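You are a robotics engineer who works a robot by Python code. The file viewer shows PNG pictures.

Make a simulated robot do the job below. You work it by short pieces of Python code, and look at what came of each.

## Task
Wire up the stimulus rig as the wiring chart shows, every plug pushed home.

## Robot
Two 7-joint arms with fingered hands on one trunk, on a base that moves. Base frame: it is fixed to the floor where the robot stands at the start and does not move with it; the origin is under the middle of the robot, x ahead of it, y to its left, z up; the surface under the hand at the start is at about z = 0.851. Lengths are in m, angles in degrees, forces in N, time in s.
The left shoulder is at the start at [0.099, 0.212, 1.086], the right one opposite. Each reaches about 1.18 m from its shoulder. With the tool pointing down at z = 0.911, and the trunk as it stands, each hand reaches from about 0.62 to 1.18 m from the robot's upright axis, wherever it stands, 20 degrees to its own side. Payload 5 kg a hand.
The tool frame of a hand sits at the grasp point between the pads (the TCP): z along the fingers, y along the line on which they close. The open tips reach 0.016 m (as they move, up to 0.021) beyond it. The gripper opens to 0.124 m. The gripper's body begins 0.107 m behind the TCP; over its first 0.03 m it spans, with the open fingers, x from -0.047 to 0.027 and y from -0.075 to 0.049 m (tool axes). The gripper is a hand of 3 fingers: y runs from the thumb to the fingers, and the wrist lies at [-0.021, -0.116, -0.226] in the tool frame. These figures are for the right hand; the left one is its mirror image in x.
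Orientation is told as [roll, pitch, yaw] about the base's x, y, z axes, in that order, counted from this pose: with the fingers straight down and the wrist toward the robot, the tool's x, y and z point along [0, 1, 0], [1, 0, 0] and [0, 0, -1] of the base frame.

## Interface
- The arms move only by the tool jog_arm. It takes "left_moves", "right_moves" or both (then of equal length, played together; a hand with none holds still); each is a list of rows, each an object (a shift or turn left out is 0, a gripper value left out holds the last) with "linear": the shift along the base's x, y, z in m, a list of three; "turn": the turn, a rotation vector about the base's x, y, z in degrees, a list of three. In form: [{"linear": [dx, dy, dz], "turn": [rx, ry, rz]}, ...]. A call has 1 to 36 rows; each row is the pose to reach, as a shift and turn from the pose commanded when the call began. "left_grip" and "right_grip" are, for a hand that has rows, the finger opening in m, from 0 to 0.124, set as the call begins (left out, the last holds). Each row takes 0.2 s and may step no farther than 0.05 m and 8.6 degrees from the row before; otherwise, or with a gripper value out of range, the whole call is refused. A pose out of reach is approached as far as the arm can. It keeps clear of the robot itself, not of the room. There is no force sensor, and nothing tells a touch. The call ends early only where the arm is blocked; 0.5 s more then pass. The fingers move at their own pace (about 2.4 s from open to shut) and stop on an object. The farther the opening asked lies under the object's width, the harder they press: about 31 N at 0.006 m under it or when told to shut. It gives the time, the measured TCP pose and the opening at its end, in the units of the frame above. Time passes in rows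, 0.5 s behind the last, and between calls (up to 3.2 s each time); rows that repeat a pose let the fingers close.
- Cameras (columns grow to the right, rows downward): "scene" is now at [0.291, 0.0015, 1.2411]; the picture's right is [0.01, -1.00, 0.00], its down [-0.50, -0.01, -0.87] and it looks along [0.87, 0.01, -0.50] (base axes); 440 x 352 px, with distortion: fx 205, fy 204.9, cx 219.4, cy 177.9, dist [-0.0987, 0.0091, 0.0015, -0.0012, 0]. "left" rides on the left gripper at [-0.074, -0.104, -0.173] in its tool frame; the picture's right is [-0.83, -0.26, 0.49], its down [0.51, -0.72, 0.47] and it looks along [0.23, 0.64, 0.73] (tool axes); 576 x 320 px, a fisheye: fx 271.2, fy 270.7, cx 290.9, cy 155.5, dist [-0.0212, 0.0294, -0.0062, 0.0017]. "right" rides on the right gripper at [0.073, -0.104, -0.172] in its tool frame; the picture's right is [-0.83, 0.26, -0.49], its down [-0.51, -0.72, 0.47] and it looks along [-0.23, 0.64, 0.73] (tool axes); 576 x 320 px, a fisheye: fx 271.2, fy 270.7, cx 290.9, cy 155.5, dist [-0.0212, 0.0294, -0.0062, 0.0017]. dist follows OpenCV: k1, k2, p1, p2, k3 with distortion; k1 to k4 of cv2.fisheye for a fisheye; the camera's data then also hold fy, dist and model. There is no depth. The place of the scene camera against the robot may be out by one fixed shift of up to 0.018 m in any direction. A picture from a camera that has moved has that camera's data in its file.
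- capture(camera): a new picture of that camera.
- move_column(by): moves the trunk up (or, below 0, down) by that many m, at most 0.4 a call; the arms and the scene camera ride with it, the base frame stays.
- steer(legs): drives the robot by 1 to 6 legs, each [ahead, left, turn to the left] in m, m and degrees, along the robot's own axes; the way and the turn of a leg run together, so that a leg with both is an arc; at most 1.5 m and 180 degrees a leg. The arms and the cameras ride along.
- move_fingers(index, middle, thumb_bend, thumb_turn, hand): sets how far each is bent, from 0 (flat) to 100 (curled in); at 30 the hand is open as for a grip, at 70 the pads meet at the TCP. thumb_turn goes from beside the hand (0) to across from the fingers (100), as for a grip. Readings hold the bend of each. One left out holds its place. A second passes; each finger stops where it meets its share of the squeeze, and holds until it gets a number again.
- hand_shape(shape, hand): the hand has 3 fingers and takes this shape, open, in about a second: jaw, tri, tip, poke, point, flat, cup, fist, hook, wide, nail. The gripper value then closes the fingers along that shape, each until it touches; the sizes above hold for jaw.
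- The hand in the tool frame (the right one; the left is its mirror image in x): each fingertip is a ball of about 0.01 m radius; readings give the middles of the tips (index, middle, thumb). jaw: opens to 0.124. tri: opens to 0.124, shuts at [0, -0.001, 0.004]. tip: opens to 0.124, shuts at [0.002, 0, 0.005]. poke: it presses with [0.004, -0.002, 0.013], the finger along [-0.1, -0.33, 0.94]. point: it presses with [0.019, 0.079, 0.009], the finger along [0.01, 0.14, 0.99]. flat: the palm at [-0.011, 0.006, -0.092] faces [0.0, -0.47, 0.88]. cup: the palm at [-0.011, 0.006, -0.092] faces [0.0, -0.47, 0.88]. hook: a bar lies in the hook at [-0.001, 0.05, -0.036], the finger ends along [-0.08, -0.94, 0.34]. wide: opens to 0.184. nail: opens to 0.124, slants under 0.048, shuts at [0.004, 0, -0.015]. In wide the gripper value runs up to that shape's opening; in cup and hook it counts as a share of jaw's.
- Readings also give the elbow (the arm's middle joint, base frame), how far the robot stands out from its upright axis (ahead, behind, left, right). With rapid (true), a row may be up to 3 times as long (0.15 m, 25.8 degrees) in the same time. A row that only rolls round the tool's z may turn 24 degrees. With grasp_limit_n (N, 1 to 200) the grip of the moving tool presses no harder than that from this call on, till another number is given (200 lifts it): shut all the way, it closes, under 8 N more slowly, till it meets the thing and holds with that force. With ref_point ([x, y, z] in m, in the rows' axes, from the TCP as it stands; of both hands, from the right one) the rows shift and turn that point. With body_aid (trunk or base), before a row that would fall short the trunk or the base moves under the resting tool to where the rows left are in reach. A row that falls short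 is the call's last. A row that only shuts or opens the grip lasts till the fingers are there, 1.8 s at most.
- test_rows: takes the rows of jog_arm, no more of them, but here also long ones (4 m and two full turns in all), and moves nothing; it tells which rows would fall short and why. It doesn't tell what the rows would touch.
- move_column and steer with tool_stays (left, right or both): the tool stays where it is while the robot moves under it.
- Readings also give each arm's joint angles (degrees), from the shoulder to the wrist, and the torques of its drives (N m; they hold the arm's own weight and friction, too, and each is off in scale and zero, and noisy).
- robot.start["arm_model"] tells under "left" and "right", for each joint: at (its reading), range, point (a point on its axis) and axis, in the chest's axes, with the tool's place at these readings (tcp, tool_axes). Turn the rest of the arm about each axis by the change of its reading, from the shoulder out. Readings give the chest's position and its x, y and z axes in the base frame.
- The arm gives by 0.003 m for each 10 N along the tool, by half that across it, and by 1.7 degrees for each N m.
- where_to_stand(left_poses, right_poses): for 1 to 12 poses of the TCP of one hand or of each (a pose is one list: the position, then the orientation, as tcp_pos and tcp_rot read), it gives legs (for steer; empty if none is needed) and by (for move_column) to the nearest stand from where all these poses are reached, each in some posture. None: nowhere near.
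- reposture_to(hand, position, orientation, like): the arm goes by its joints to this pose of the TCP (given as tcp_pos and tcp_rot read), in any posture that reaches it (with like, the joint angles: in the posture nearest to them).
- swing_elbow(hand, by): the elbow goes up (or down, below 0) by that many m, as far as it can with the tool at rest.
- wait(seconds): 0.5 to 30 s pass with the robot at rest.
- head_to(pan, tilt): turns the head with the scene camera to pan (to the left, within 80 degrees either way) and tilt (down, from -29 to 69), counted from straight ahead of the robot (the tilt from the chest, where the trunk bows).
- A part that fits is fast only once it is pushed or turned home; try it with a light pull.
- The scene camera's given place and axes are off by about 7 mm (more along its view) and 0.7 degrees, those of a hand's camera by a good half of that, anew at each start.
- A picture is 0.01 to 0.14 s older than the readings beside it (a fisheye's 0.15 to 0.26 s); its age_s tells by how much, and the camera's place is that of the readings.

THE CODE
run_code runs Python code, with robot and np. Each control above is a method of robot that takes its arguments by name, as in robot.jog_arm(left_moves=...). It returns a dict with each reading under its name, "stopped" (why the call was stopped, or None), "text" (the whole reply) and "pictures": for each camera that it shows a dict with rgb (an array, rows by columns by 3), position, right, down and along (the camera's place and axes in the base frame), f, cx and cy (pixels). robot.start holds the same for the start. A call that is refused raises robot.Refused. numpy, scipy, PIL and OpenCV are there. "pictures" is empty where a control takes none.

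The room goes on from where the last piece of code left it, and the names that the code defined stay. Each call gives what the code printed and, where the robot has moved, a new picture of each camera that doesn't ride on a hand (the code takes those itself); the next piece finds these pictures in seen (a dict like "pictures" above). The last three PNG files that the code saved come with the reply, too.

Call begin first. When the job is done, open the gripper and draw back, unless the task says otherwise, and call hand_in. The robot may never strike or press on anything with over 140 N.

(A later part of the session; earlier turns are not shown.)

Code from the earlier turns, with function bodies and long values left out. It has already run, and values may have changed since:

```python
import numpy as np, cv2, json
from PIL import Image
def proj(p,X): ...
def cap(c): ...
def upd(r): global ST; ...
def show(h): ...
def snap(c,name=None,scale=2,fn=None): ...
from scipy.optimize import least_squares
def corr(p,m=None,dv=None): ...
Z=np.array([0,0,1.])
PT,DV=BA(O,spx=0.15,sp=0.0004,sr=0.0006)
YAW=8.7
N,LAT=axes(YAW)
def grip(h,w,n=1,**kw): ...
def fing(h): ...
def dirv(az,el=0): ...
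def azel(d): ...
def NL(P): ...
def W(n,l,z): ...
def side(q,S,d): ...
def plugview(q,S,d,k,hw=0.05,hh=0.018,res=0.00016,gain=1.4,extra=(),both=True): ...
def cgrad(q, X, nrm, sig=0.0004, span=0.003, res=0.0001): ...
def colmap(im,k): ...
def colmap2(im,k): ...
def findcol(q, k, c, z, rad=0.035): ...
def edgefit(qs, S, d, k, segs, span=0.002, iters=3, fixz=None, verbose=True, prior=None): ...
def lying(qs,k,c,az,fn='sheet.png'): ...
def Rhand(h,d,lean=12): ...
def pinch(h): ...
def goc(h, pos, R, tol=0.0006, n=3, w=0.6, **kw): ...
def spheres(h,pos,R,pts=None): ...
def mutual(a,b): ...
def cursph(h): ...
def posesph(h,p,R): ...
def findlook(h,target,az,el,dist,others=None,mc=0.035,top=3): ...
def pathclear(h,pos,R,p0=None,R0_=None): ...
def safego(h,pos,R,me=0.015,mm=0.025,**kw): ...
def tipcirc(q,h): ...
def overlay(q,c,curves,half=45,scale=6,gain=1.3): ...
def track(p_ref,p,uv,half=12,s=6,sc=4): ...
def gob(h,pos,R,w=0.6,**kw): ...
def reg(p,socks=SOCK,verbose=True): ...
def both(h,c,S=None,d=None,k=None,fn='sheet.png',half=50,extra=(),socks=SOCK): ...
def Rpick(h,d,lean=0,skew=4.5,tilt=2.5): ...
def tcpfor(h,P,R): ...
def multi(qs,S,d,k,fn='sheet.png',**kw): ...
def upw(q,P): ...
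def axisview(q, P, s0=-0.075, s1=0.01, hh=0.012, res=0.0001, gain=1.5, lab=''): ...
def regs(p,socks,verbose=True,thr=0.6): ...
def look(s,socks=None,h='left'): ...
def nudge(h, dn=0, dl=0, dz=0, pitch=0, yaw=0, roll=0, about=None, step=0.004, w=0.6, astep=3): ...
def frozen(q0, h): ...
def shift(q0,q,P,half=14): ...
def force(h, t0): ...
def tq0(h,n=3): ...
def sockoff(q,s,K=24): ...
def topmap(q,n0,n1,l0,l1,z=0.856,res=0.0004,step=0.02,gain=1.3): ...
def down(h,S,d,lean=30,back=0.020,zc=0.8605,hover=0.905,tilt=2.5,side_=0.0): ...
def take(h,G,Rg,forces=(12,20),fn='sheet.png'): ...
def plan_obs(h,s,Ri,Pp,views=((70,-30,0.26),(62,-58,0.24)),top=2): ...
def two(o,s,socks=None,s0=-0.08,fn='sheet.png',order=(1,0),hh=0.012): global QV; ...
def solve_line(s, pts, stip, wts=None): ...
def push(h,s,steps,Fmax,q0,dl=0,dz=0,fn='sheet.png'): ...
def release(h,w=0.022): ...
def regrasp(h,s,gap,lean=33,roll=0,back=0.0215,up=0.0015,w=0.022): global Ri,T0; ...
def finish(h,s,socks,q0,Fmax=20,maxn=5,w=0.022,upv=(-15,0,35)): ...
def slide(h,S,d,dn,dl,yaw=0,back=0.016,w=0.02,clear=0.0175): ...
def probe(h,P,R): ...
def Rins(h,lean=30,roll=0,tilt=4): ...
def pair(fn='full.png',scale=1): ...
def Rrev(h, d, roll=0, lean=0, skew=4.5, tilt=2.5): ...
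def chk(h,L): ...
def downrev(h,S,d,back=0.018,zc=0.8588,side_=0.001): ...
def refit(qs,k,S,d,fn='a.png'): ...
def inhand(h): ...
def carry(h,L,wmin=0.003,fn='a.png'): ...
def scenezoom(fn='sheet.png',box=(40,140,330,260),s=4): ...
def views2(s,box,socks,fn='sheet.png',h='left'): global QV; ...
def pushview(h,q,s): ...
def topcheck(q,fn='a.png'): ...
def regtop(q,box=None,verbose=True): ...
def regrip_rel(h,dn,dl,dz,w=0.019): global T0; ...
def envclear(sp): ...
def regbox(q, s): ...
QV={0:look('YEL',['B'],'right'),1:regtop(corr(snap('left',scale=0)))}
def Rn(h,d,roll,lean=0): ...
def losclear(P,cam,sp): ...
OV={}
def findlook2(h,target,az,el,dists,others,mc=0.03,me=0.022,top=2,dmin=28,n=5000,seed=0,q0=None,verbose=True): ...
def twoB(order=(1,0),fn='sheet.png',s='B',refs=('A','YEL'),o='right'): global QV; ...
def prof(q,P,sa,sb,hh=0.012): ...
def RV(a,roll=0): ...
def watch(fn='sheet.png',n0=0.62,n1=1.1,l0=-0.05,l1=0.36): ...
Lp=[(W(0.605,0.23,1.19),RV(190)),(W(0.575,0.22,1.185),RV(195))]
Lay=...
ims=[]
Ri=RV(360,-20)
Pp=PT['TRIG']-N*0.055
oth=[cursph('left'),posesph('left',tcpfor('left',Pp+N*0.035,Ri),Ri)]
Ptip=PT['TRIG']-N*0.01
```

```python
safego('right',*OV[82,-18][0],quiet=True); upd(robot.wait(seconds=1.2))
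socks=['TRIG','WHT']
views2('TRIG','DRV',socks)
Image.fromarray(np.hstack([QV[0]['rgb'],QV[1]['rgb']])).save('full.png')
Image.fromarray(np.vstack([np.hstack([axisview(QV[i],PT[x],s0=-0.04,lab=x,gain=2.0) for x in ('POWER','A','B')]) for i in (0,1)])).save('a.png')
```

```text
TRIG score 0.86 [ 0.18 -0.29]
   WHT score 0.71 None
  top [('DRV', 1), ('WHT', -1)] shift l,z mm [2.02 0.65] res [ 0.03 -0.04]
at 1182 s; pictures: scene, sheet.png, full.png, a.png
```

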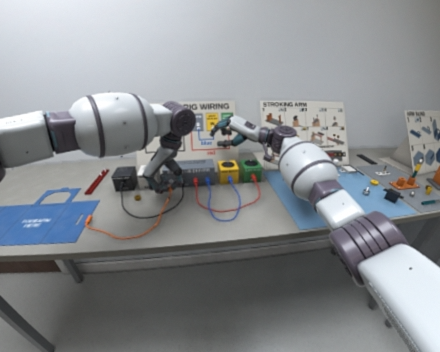

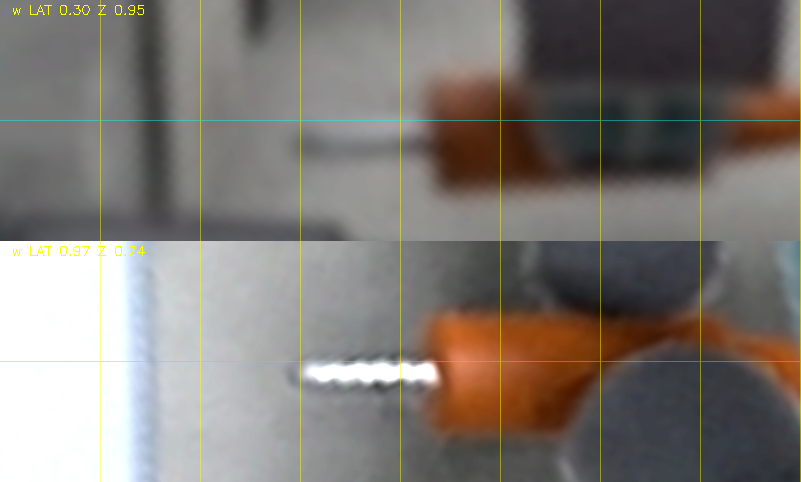

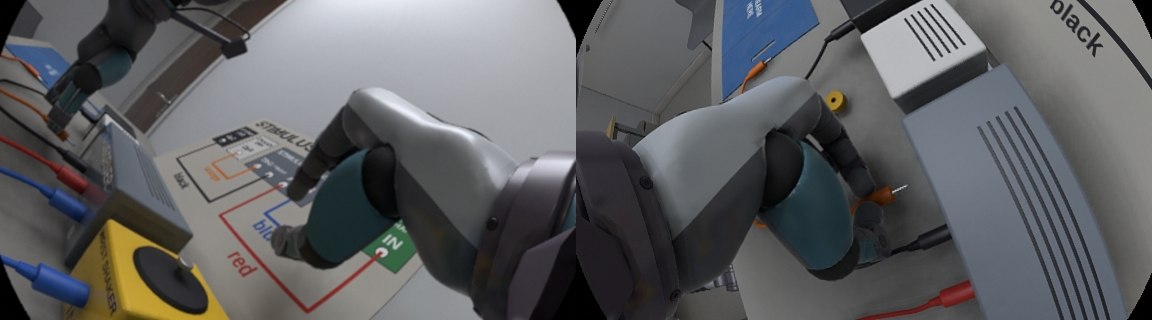

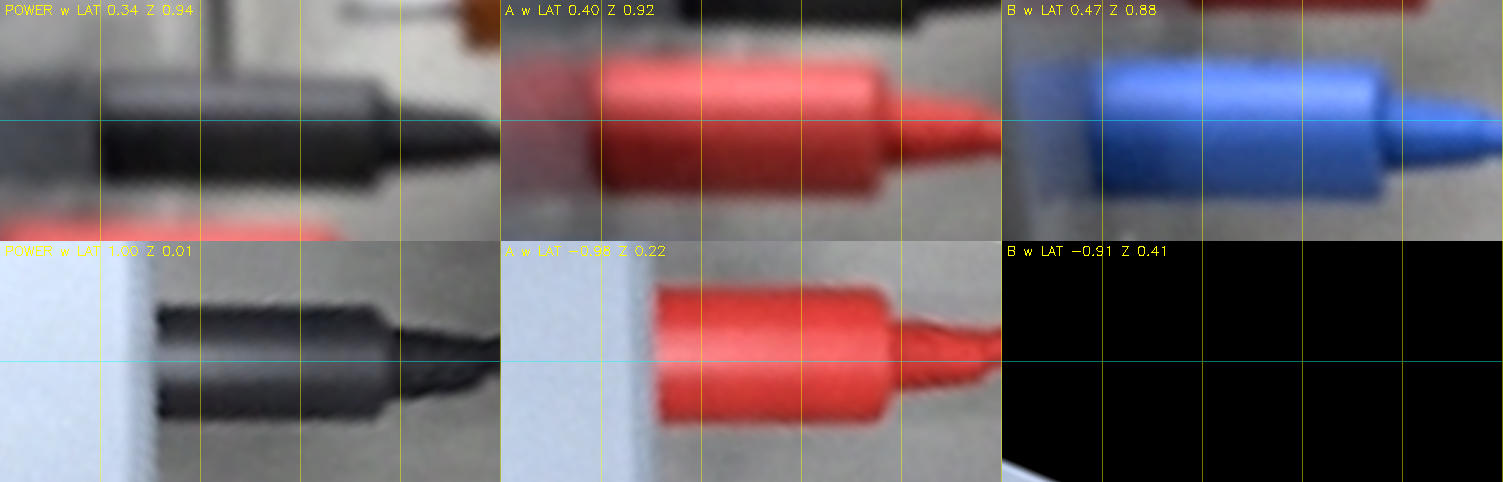

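```python
nudge('left',8,0.7,1.2,pitch=2.6,about=PT['TRIG']-N*0.0195)
upd(robot.wait(seconds=0.6))
views2('TRIG','DRV',socks)
Image.fromarray(np.vstack([np.hstack([axisview(QV[i],PT[x],s0=-0.04,lab=x,gain=2.0) for x in ('POWER','A')]) for i in (0,1)])).save('a.png')
```

```text
left NL [0.8738 0.0408 0.8728] err NL mm [ 0.8 -1.6  0.3] tq [43.33, 0.83, 15.82, -3.23, -0.3, -0.56, 0.01] w 0.0032
   TRIG score 0.79 [ 0.32 -0.23]
   WHT score 0.65 None
  top [('DRV', 1), ('WHT', 1), ('WHT', -1)] shift l,z mm [2.04 0.83] res [ 0.02 -0.03  0.01]
at 1184 s; pictures: scene, sheet.png, a.png
```

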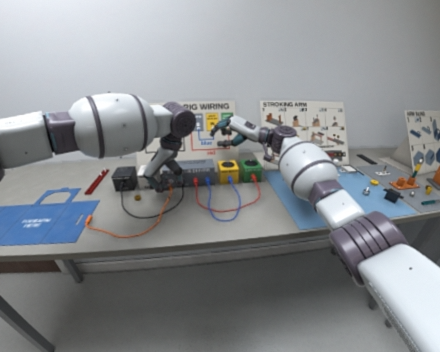

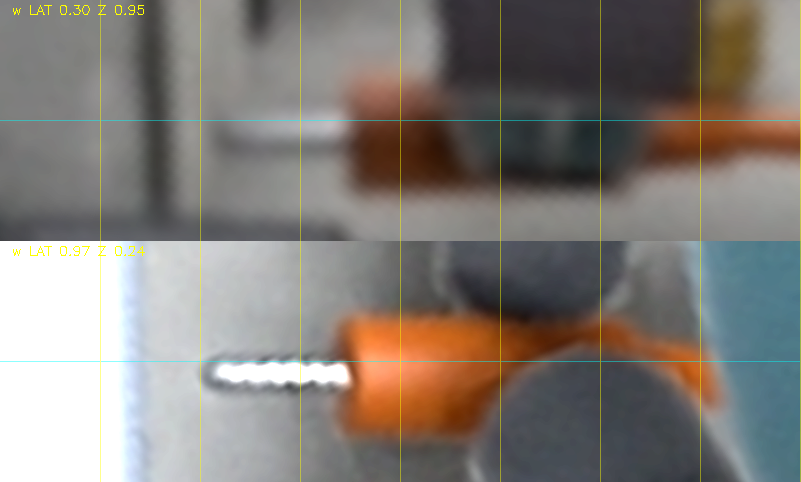

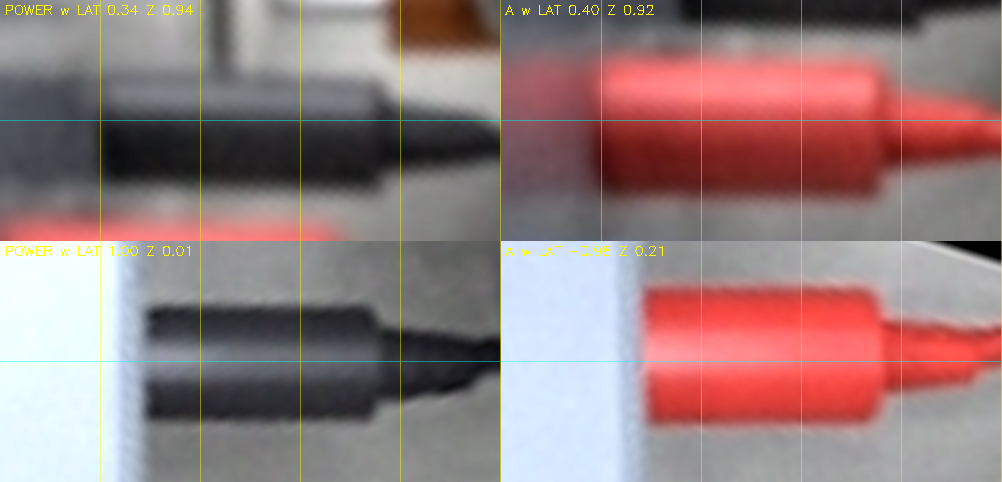

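```python
nudge('left',5,0.9,0.9,step=0.002)
upd(robot.wait(seconds=0.6))
views2('TRIG','DRV',socks)
```

```text
left NL [0.8794 0.0431 0.8724] err NL mm [ 1.5 -0.2 -1. ] tq [43.83, 0.84, 15.68, -3.18, -0.34, -0.61, 0.03] w 0.0038
   TRIG score 0.69 [-2.47 -0.19]
   WHT score 0.54 [-0.76  3.75]
  top [('DRV', 1), ('WHT', 1), ('WHT', -1)] shift l,z mm [1.61 0.29] res [ 0.   -0.01  0.  ]
at 1186 s; pictures: scene, sheet.png
```

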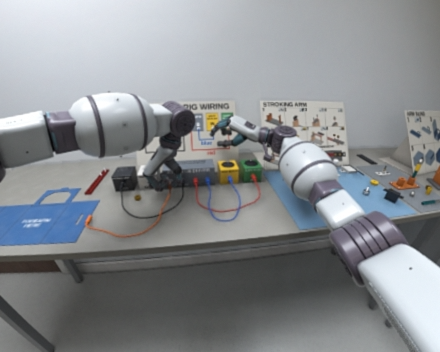

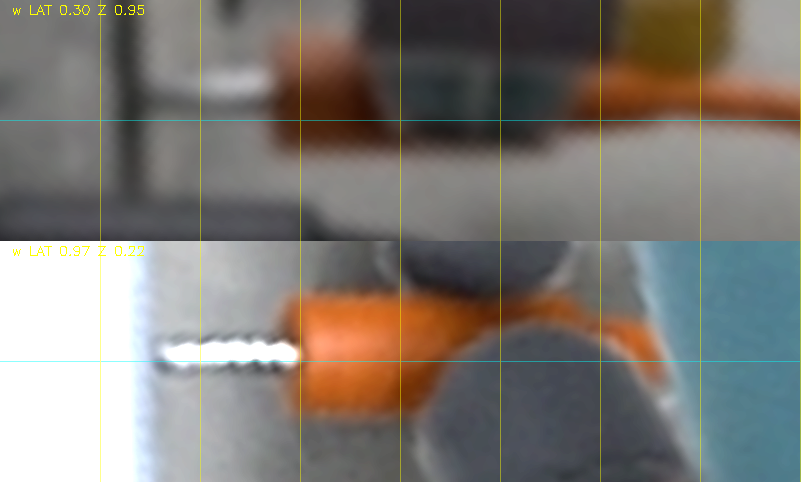

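```python
def regfix(p,s,off):
    q=corr(p); uv=proj(q,PT[s])+np.array(off)
    f=lambda x: np.r_[((proj(corr(p,None,x),PT[s])-uv)/0.12).ravel(),x[:3]/0.0007,x[3:]/0.0012]
    return corr(p,None,least_squares(f,np.zeros(6),x_scale=0.001).x)
qA=regfix(snap('right',scale=0),'TRIG',[0.25,-0.26])
def v2(s,ref,box='DRV',fn='sheet.png',s0=-0.06):
    global QV
    upd(robot.wait(seconds=0.6))
    QV={0:frozen(qA,'right'),1:regtop(corr(snap('left',scale=0)),box)}
    Image.fromarray(np.vstack([np.hstack([axisview(QV[i],PT[s],s0=s0,gain=g)]+[axisview(QV[i],PT[r],s0=-0.035,gain=g) for r in ref]) for i,g in ((0,1.6),(1,2.0))])).save(fn)
v2('TRIG',['POWER'])
```

```text
top [('DRV', 1), ('WHT', 1), ('WHT', -1)] shift l,z mm [1.61 0.29] res [ 0.   -0.01  0.  ]
at 1187 s; pictures: scene, sheet.png
```

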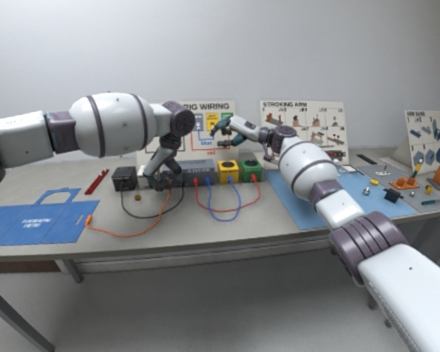

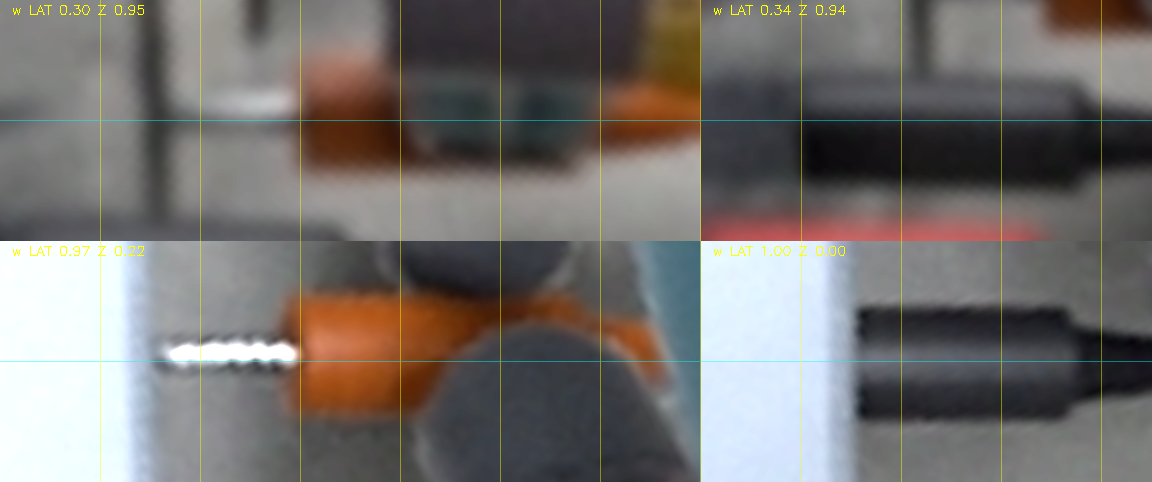

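```python
nudge('left',2,-0.6,-0.6,step=0.001)
v2('TRIG',['POWER'])
```

```text
left NL [0.8824 0.041  0.8736] err NL mm [ 2.4 -1.6  0.8] tq [43.85, 0.91, 15.63, -3.21, -0.34, -0.62, 0.02] w 0.0038
  top [('DRV', 1), ('WHT', 1), ('WHT', -1)] shift l,z mm [0.61 0.96] res [ 0.01 -0.06  0.04]
at 1189 s; pictures: scene, sheet.png
```

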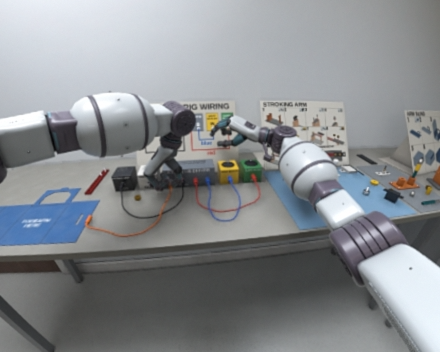

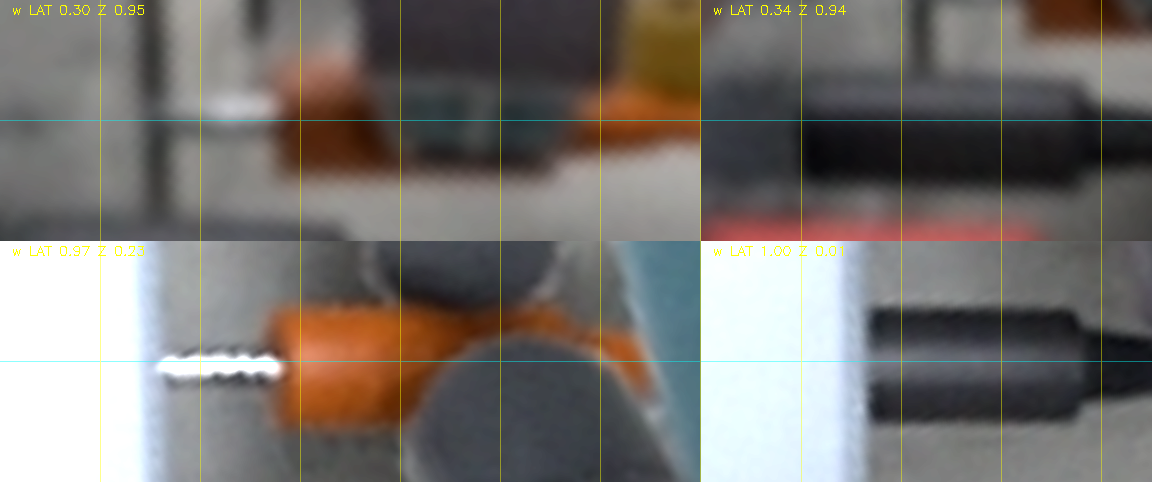

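```python
T0=tq0('left'); BOX='DRV'
push('left','TRIG',[2,1.5,1.5,1.5,1.5,1.5],3.0,qA,dl=0.1,dz=-0.4)
```

```text
left NL [0.8829 0.0427 0.8711] err NL mm [ 0.9 -0.  -1.3] tq [43.85, 0.65, 15.55, -3.24, -0.34, -0.59, 0.02] w 0.0038
   F [0.1 0.  0. ]
left NL [0.8842 0.0419 0.8719] err NL mm [ 0.7 -0.8 -0.5] tq [43.96, 0.88, 15.51, -3.39, -0.35, -0.58, 0.01] w 0.0038
   F [0.2 0.1 0. ]
left NL [0.886  0.0427 0.873 ] err NL mm [ 1.1 -0.1  0.6] tq [43.89, 0.62, 15.46, -3.12, -0.35, -0.6, 0.02] w 0.0038
   F [0.1 0.1 0. ]
left NL [0.8876 0.0426 0.8722] err NL mm [ 1.1 -0.1 -0.2] tq [44.13, 0.94, 15.7, -3.25, -0.34, -0.6, 0.03] w 0.0039
   F [0.1 0.1 0.3]
left NL [0.8893 0.0435 0.8718] err NL mm [ 1.3  0.7 -0.6] tq [44.79, 0.89, 15.8, -3.51, -0.7, -0.2, 0.08] w 0.0038
   F [ 2.2 -0.5  0.3]
left NL [0.8899 0.042  0.8712] err NL mm [ 0.4 -0.8 -1.2] tq [44.88, 1.18, 15.77, -4.13, -0.96, -0.01, 0.13] w 0.0039
   F [ 3.6 -0.4 -0. ]
at 1197 s; pictures: scene, sheet.png
```

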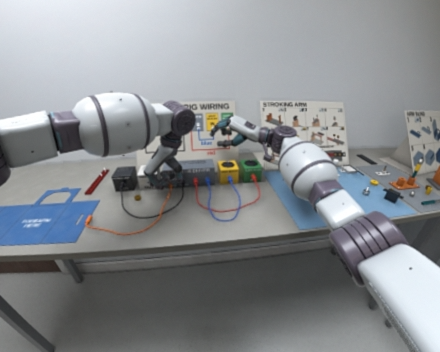

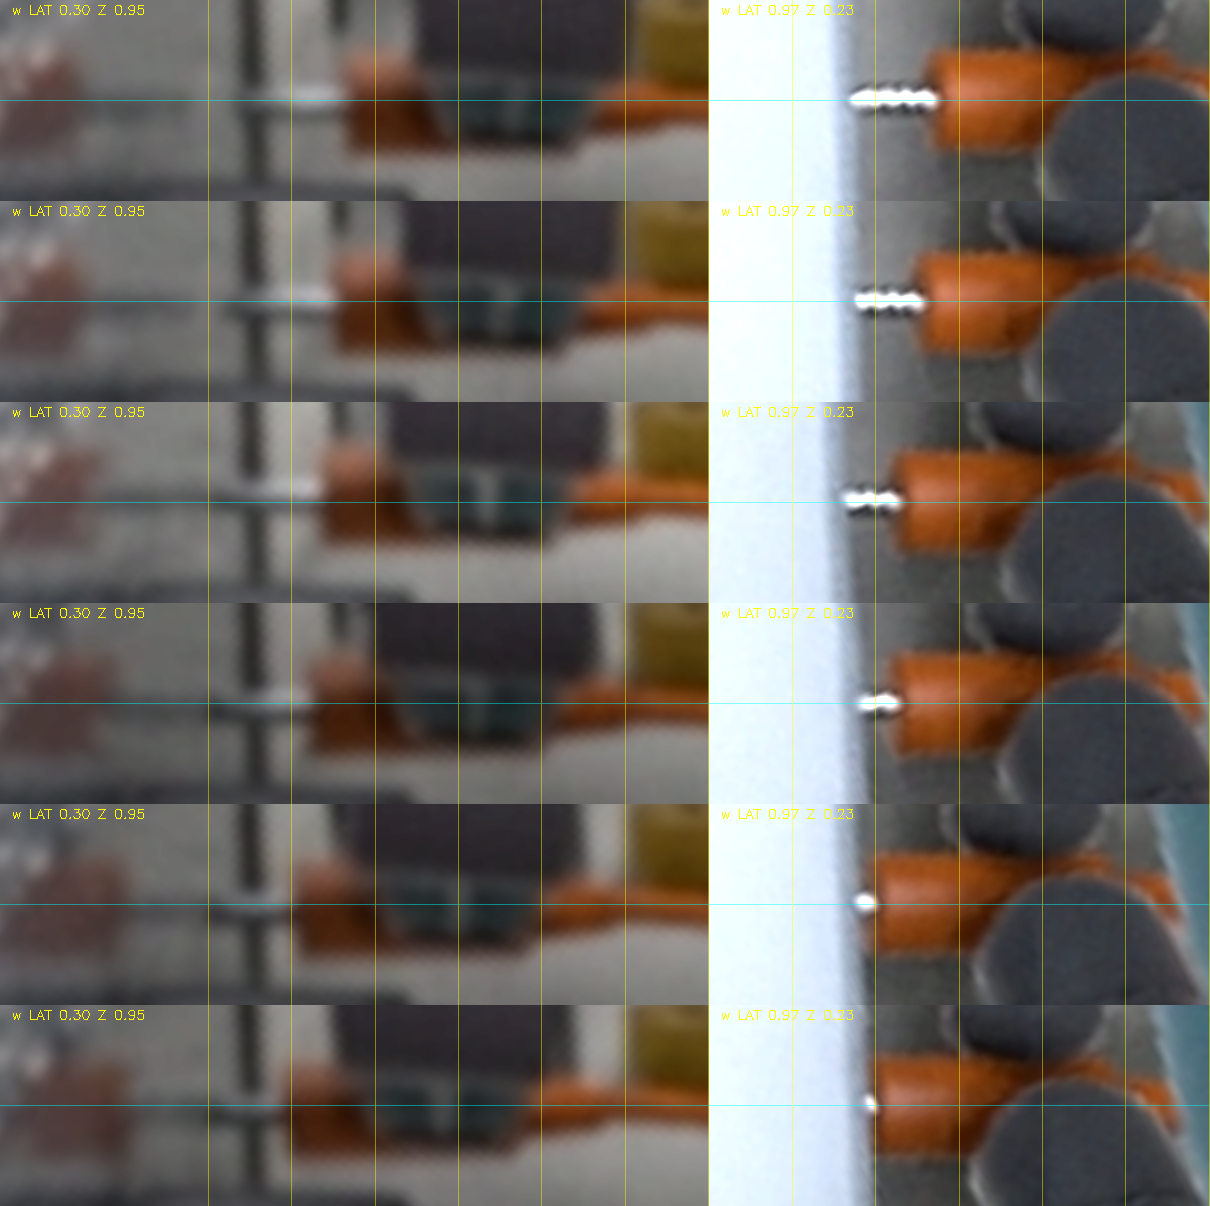

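```python
grip('left',0.0,2,grasp_limit_n=14); upd(robot.wait(seconds=1)); fing('left')
push('left','TRIG',[0,1.5,1.5,1.5],7.0,qA)
```

```text
left nail w 0.0034 bend [75.0, 100.0, 50.0, 100.0] tips [[-0.006, 0.0104, -0.0148], [0.012, -0.0028, -0.0713], [-0.0032, -0.0139, -0.0161]]
left NL [0.89   0.0423 0.8711] err NL mm [ 0.6 -0.5 -1.3] tq [44.83, 0.46, 15.88, -4.15, -0.85, -0.03, 0.1] w 0.0034
   F [ 3.2 -0.6  0.1]
left NL [0.8918 0.0437 0.8727] err NL mm [0.8 1.  0.3] tq [45.0, 0.81, 15.84, -4.45, -0.95, 0.07, 0.13] w 0.0038
   F [ 3.8 -0.6  0. ]
left NL [0.894  0.0436 0.8737] err NL mm [1.5 0.8 1.3] tq [45.0, 0.68, 15.78, -3.89, -0.83, 0.0, 0.09] w 0.0038
   F [ 3.2 -0.7  0.1]
left NL [0.8949 0.0416 0.8722] err NL mm [ 0.9 -1.1 -0.2] tq [45.38, 1.03, 15.63, -4.3, -1.15, 0.21, 0.16] w 0.0038
   F [ 4.8 -0.6 -0.1]
at 1203 s; pictures: scene, sheet.png
```

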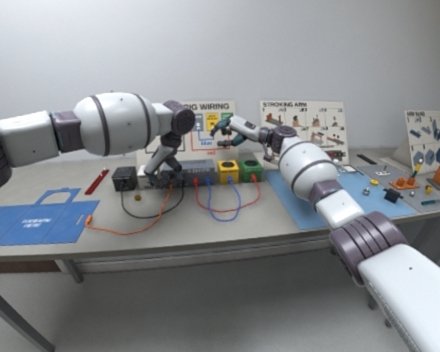

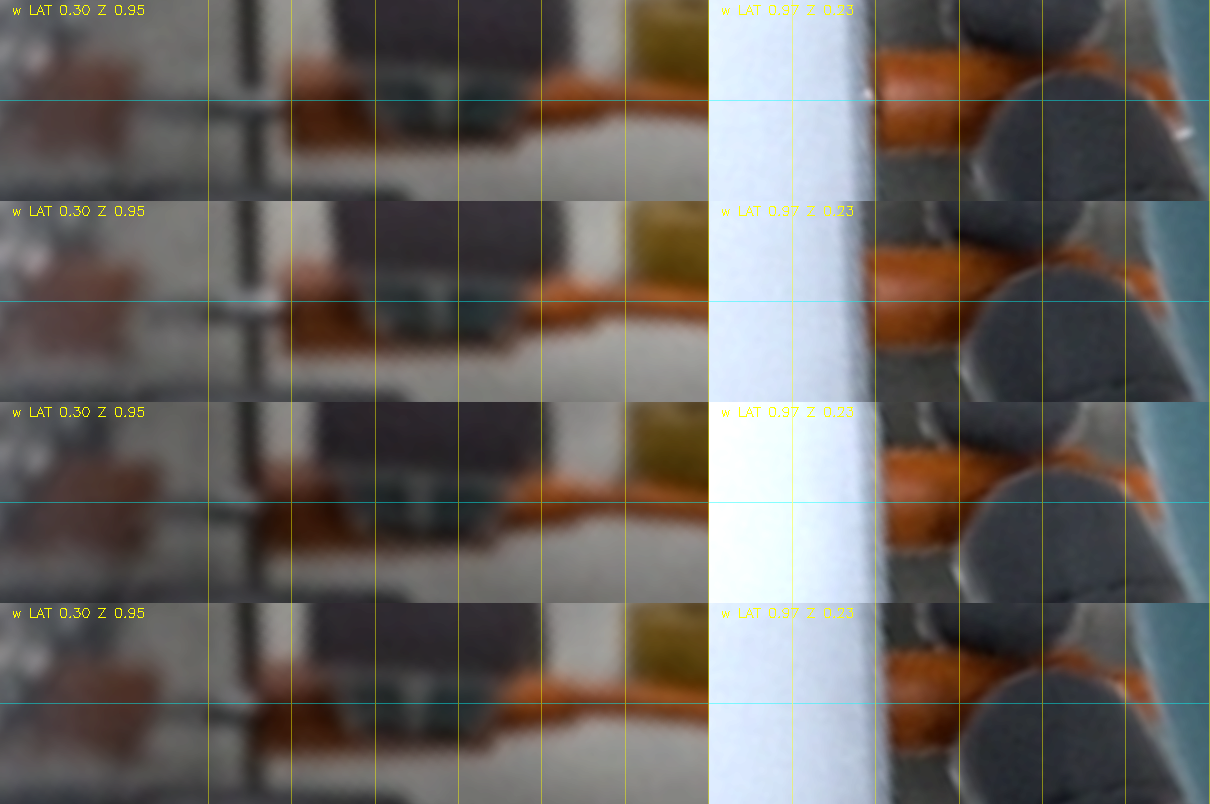

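```python
regrip_rel('left',-1,-1.4,-3.8)
im0=pushview('left',frozen(qA,'right'),'TRIG')
grip('left',0.0,3,grasp_limit_n=8); upd(robot.wait(seconds=1)); fing('left'); print(force('left',T0))
im1=pushview('left',frozen(qA,'right'),'TRIG')
grip('left',0.0,3,grasp_limit_n=30); upd(robot.wait(seconds=1)); fing('left'); print(force('left',T0))
im2=pushview('left',frozen(qA,'right'),'TRIG')
Image.fromarray(np.vstack([im0,im1,im2])).save('sheet.png')
```

```text
left NL [0.8945 0.0416 0.872 ] err NL mm [ 2.2 -1.2 -0.4] tq [44.01, 0.05, 15.24, -3.58, -0.42, -0.56, 0.0] w 0.0034
left nail w 0.0195 bend [72.0, 93.0, 50.0, 100.0] tips [[-0.005, 0.0192, -0.0144], [0.0124, -0.0032, -0.0574], [-0.003, -0.0217, -0.0165]]
left NL [0.8921 0.0407 0.8695] err NL mm [ 0.8 -0.6  0.9] tq [44.35, 0.71, 15.41, -3.3, -0.35, -0.61, 0.0] w 0.0195
left nail w 0.0062 bend [74.0, 100.0, 50.0, 100.0] tips [[-0.0068, 0.0128, -0.0148], [0.0124, -0.0028, -0.0694], [-0.0027, -0.015, -0.0172]]
[ 0.7 -0.1  0.1]
left nail w 0.0045 bend [75.0, 100.0, 50.0, 100.0] tips [[-0.0071, 0.0114, -0.0142], [0.0124, -0.0029, -0.0714], [-0.0029, -0.013, -0.0167]]
[ 1.7 -1.9  0.5]
at 1214 s; pictures: scene, sheet.png
```

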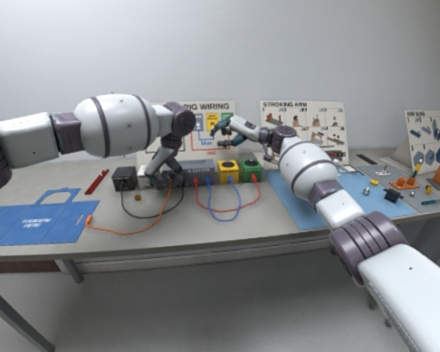

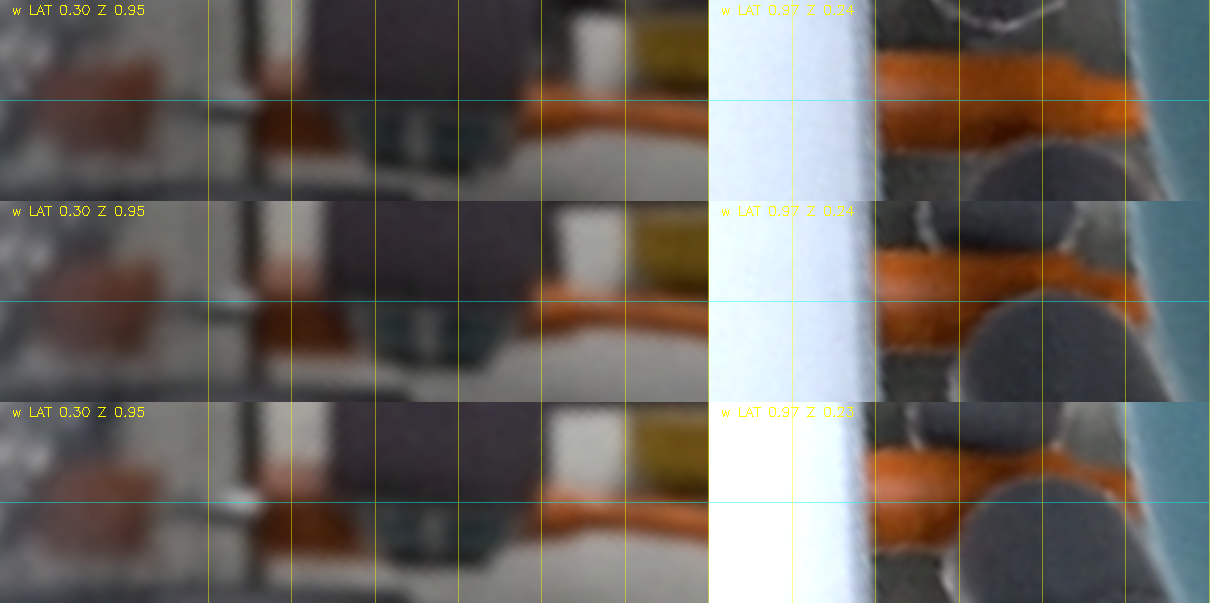

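```python
push('left','TRIG',[2,2,2,1.5,1.5,1.5],16,qA,dl=0.6,dz=0.2)
```

```text
left NL [0.8919 0.0419 0.8698] err NL mm [-1.4 -0.1  1. ] tq [46.36, -0.39, 16.91, -4.32, -1.2, 0.76, 0.13] w 0.0044
   F [ 6.  -2.6  0.9]
left NL [0.8938 0.0419 0.8702] err NL mm [-1.5 -0.1  1.4] tq [46.78, 0.56, 16.68, -5.38, -1.79, 1.09, 0.22] w 0.0041
   F [ 8.9 -2.1  0.5]
left NL [0.8947 0.0427 0.8691] err NL mm [-2.5  0.7  0.3] tq [46.52, 1.05, 16.46, -5.79, -2.11, 1.49, 0.28] w 0.0041
   F [11.1 -2.4 -0.6]
left NL [0.8961 0.041  0.8691] err NL mm [-2.7 -0.9  0.3] tq [46.45, 0.72, 16.1, -5.94, -2.02, 1.27, 0.25] w 0.0041
   F [10.3 -1.8 -0.6]
left NL [0.8986 0.0417 0.8692] err NL mm [-1.7 -0.3  0.4] tq [45.97, 1.24, 15.75, -5.8, -1.94, 1.07, 0.28] w 0.0042
   F [ 9.6 -1.2 -1. ]
left NL [0.8997 0.0395 0.8702] err NL mm [-2.1 -2.5  1.4] tq [47.4, 2.48, 16.07, -7.45, -2.93, 2.04, 0.47] w 0.0042
   F [15.4 -1.7 -1.3]
at 1222 s; pictures: scene, sheet.png
```

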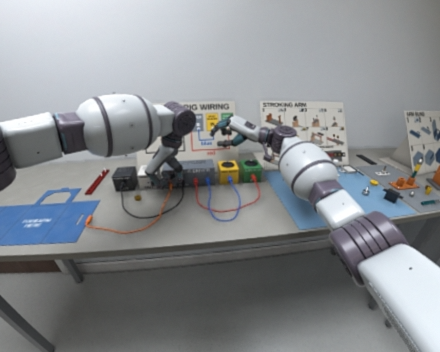

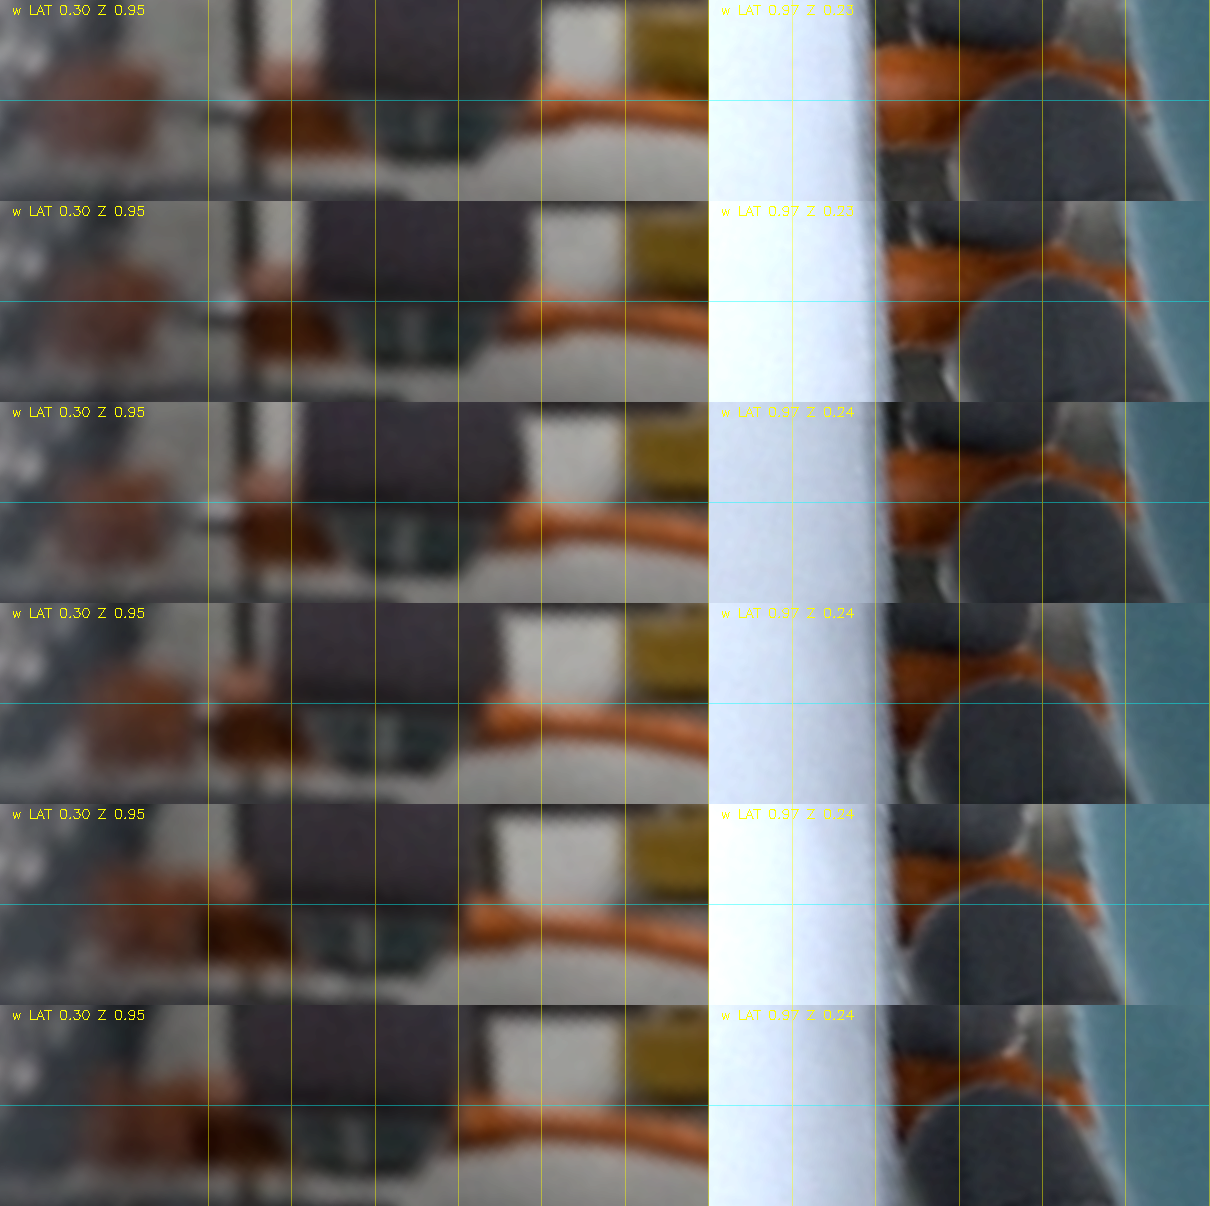

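```python
finish('left','TRIG',['WHT'],qA,Fmax=18,maxn=3,w=0.02,upv=(-20,8,40))
v2('TRIG',['POWER'],fn='a.png')
```

```text
left NL [0.9027 0.0423 0.8704] err NL mm [-1.1  0.4  1.6] tq [46.05, 1.08, 15.92, -7.23, -2.82, 2.41, 0.35] w 0.0038
   F [16.1 -3.  -2.9]
left NL [0.9036 0.0413 0.8715] err NL mm [-2.2 -0.7  2.7] tq [48.08, 0.53, 17.07, -7.49, -3.09, 3.07, 0.39] w 0.0035
   F [18.5 -4.7 -1.4]
left NL [0.9017 0.0413 0.8698] err NL mm [ 0.9 -0.7  1. ] tq [44.97, -0.38, 15.48, -5.47, -1.61, 1.2, 0.11] w 0.0035
   F [ 8.9 -2.4 -2. ]
left NL [0.9002 0.041  0.8688] err NL mm [ 2.9 -0.9 -0. ] tq [42.23, -2.11, 14.82, -2.22, 0.27, -0.17, -0.24] w 0.0035
   F [-0.9 -2.6 -2.4]
left NL [0.9    0.0411 0.8686] err NL mm [ 4.  -0.8 -0.2] tq [41.44, -1.86, 14.31, -1.63, 0.5, -0.53, -0.27] w 0.0035
   F [-2.5 -1.9 -2.9]
moved back mm [-3.7 -0.1 -2.9]
left NL [0.9002 0.0413 0.8687] err NL mm [ 1.2 -0.6 -0.1] tq [43.41, 0.45, 14.8, -3.26, -0.49, 0.02, -0.05] w 0.0034
   F [ 2.1 -1.2 -2. ]
left NL [0.9017 0.0421 0.8705] err NL mm [0.7 0.1 1.7] tq [44.5, -0.1, 15.42, -4.46, -1.13, 0.77, 0.01] w 0.0035
   F [ 6.1 -2.2 -1.8]
left NL [0.9021 0.043  0.8701] err NL mm [-0.9  1.1  1.3] tq [45.81, 0.5, 15.88, -5.5, -1.95, 1.69, 0.2] w 0.0034
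   F [11.2 -3.  -1.9]
left NL [0.9009 0.0424 0.8693] err NL mm [1.2 0.5 0.5] tq [44.02, -1.65, 15.33, -3.72, -0.66, 0.6, -0.09] w 0.0034
left nail w 0.0225 bend [72.0, 93.0, 50.0, 100.0] tips [[-0.0052, 0.0199, -0.0155], [0.0124, -0.0045, -0.0564], [-0.0013, -0.0215, -0.0174]]
left NL [0.8986 0.0406 0.8722] err NL mm [ 1.9 -1.3 -0.6] tq [44.06, 0.05, 15.24, -3.37, -0.33, -0.59, 0.01] w 0.0225
left NL [0.8785 0.0506 0.9113] err NL mm [ 1.8  0.7 -1.5] tq [43.53, 0.56, 15.68, -3.31, -0.35, -0.55, 0.01] w 0.0225
   WHT score 0.65 None
  top [('DRV', 1), ('WHT', 1), ('WHT', -1), ('PWR', -1)] shift l,z mm [ 2.55 -0.33] res [ 0.08 -0.3  -0.02  0.23]
at 1241 s; pictures: scene, sheet.png, a.png
```

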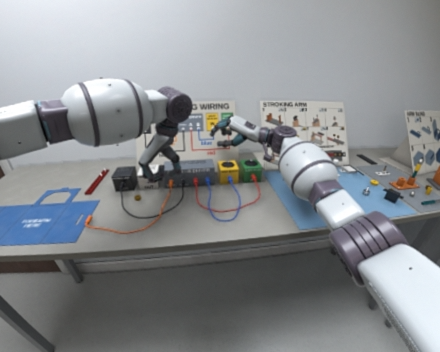

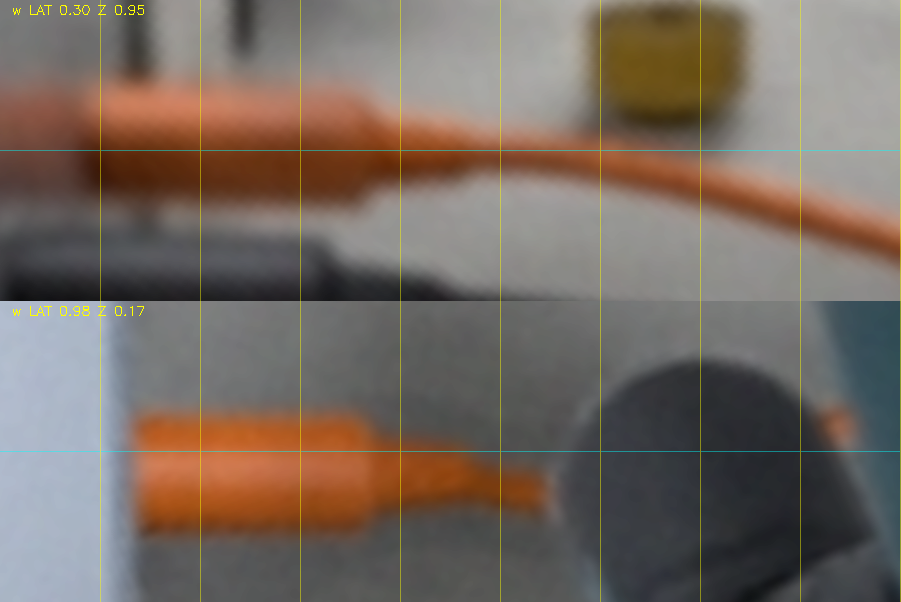

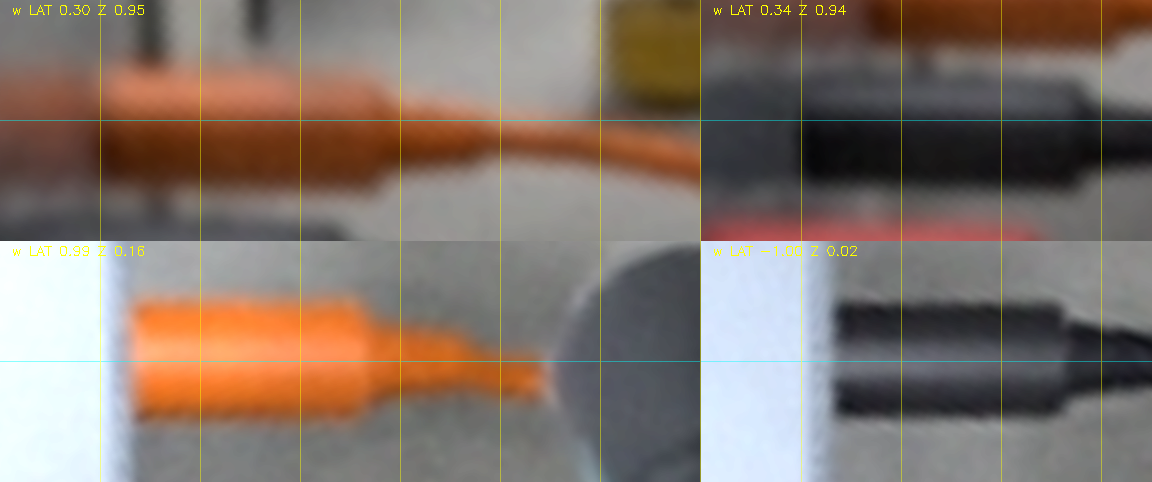

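```python
Lq=[(W(0.85,0.08,0.97),RV(360,-5)),(W(0.76,0.24,0.96),RV(350,0))]
chk('left',Lq)
safego('left',*Lq[0],quiet=True); safego('left',*Lq[1],quiet=True); upd(robot.wait(seconds=1)); show('left')
q1=regtop(corr(snap('left',scale=0)))
Image.fromarray(q1['rgb']).resize((1152,640),Image.LANCZOS).save('full.png')
Image.fromarray(topmap(q1,0.64,0.95,0.0,0.36,res=0.0004)).save('a.png')
S,d=lying([q1],'orange',W(0.775,0.28,0.8555),YAW)
print(NL(S),azel(d)[0]-YAW)
```

```text
[0.85 0.08 0.97] [  0.   2. 103.] err 0.0000 [ 140.   28. -106.   79.   89. -115.  149.] elbow [0.5155 0.4073 1.2323]
[0.76 0.24 0.96] [ 0. -2. 93.] err 0.0000 [ 146.   50. -111.  106.   79. -115.  143.] elbow [0.4083 0.5542 1.2332]
every row is in reach
left pos [0.7174, 0.3501, 0.9599] rot [0.0, -2.4, 93.3] w 0.0225 q [155.1, 46.4, -123.2, 105.8, 84.6, -107.6, 143.6] t 1245.7
  top [('WHT', 1), ('PWR', 1), ('PWR', -1)] shift l,z mm [ 0.34 -0.01] res [ 0.03  0.03 -0.07]
S [0.7317 0.4018 0.8557] NL [0.7841 0.2865 0.8557] az,el [10.1  0. ] [(-0.0065, np.float64(0.0)), (-0.014, np.float64(0.0)), (-0.0215, np.float64(0.1)), ('end', 0, np.float64(-0.1)), ('end', -0.028, np.float64(-0.1))]
[0.7841 0.2865 0.8557] 1.391915505136641
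at 1246 s; pictures: scene, full.png, a.png, sheet.png
```

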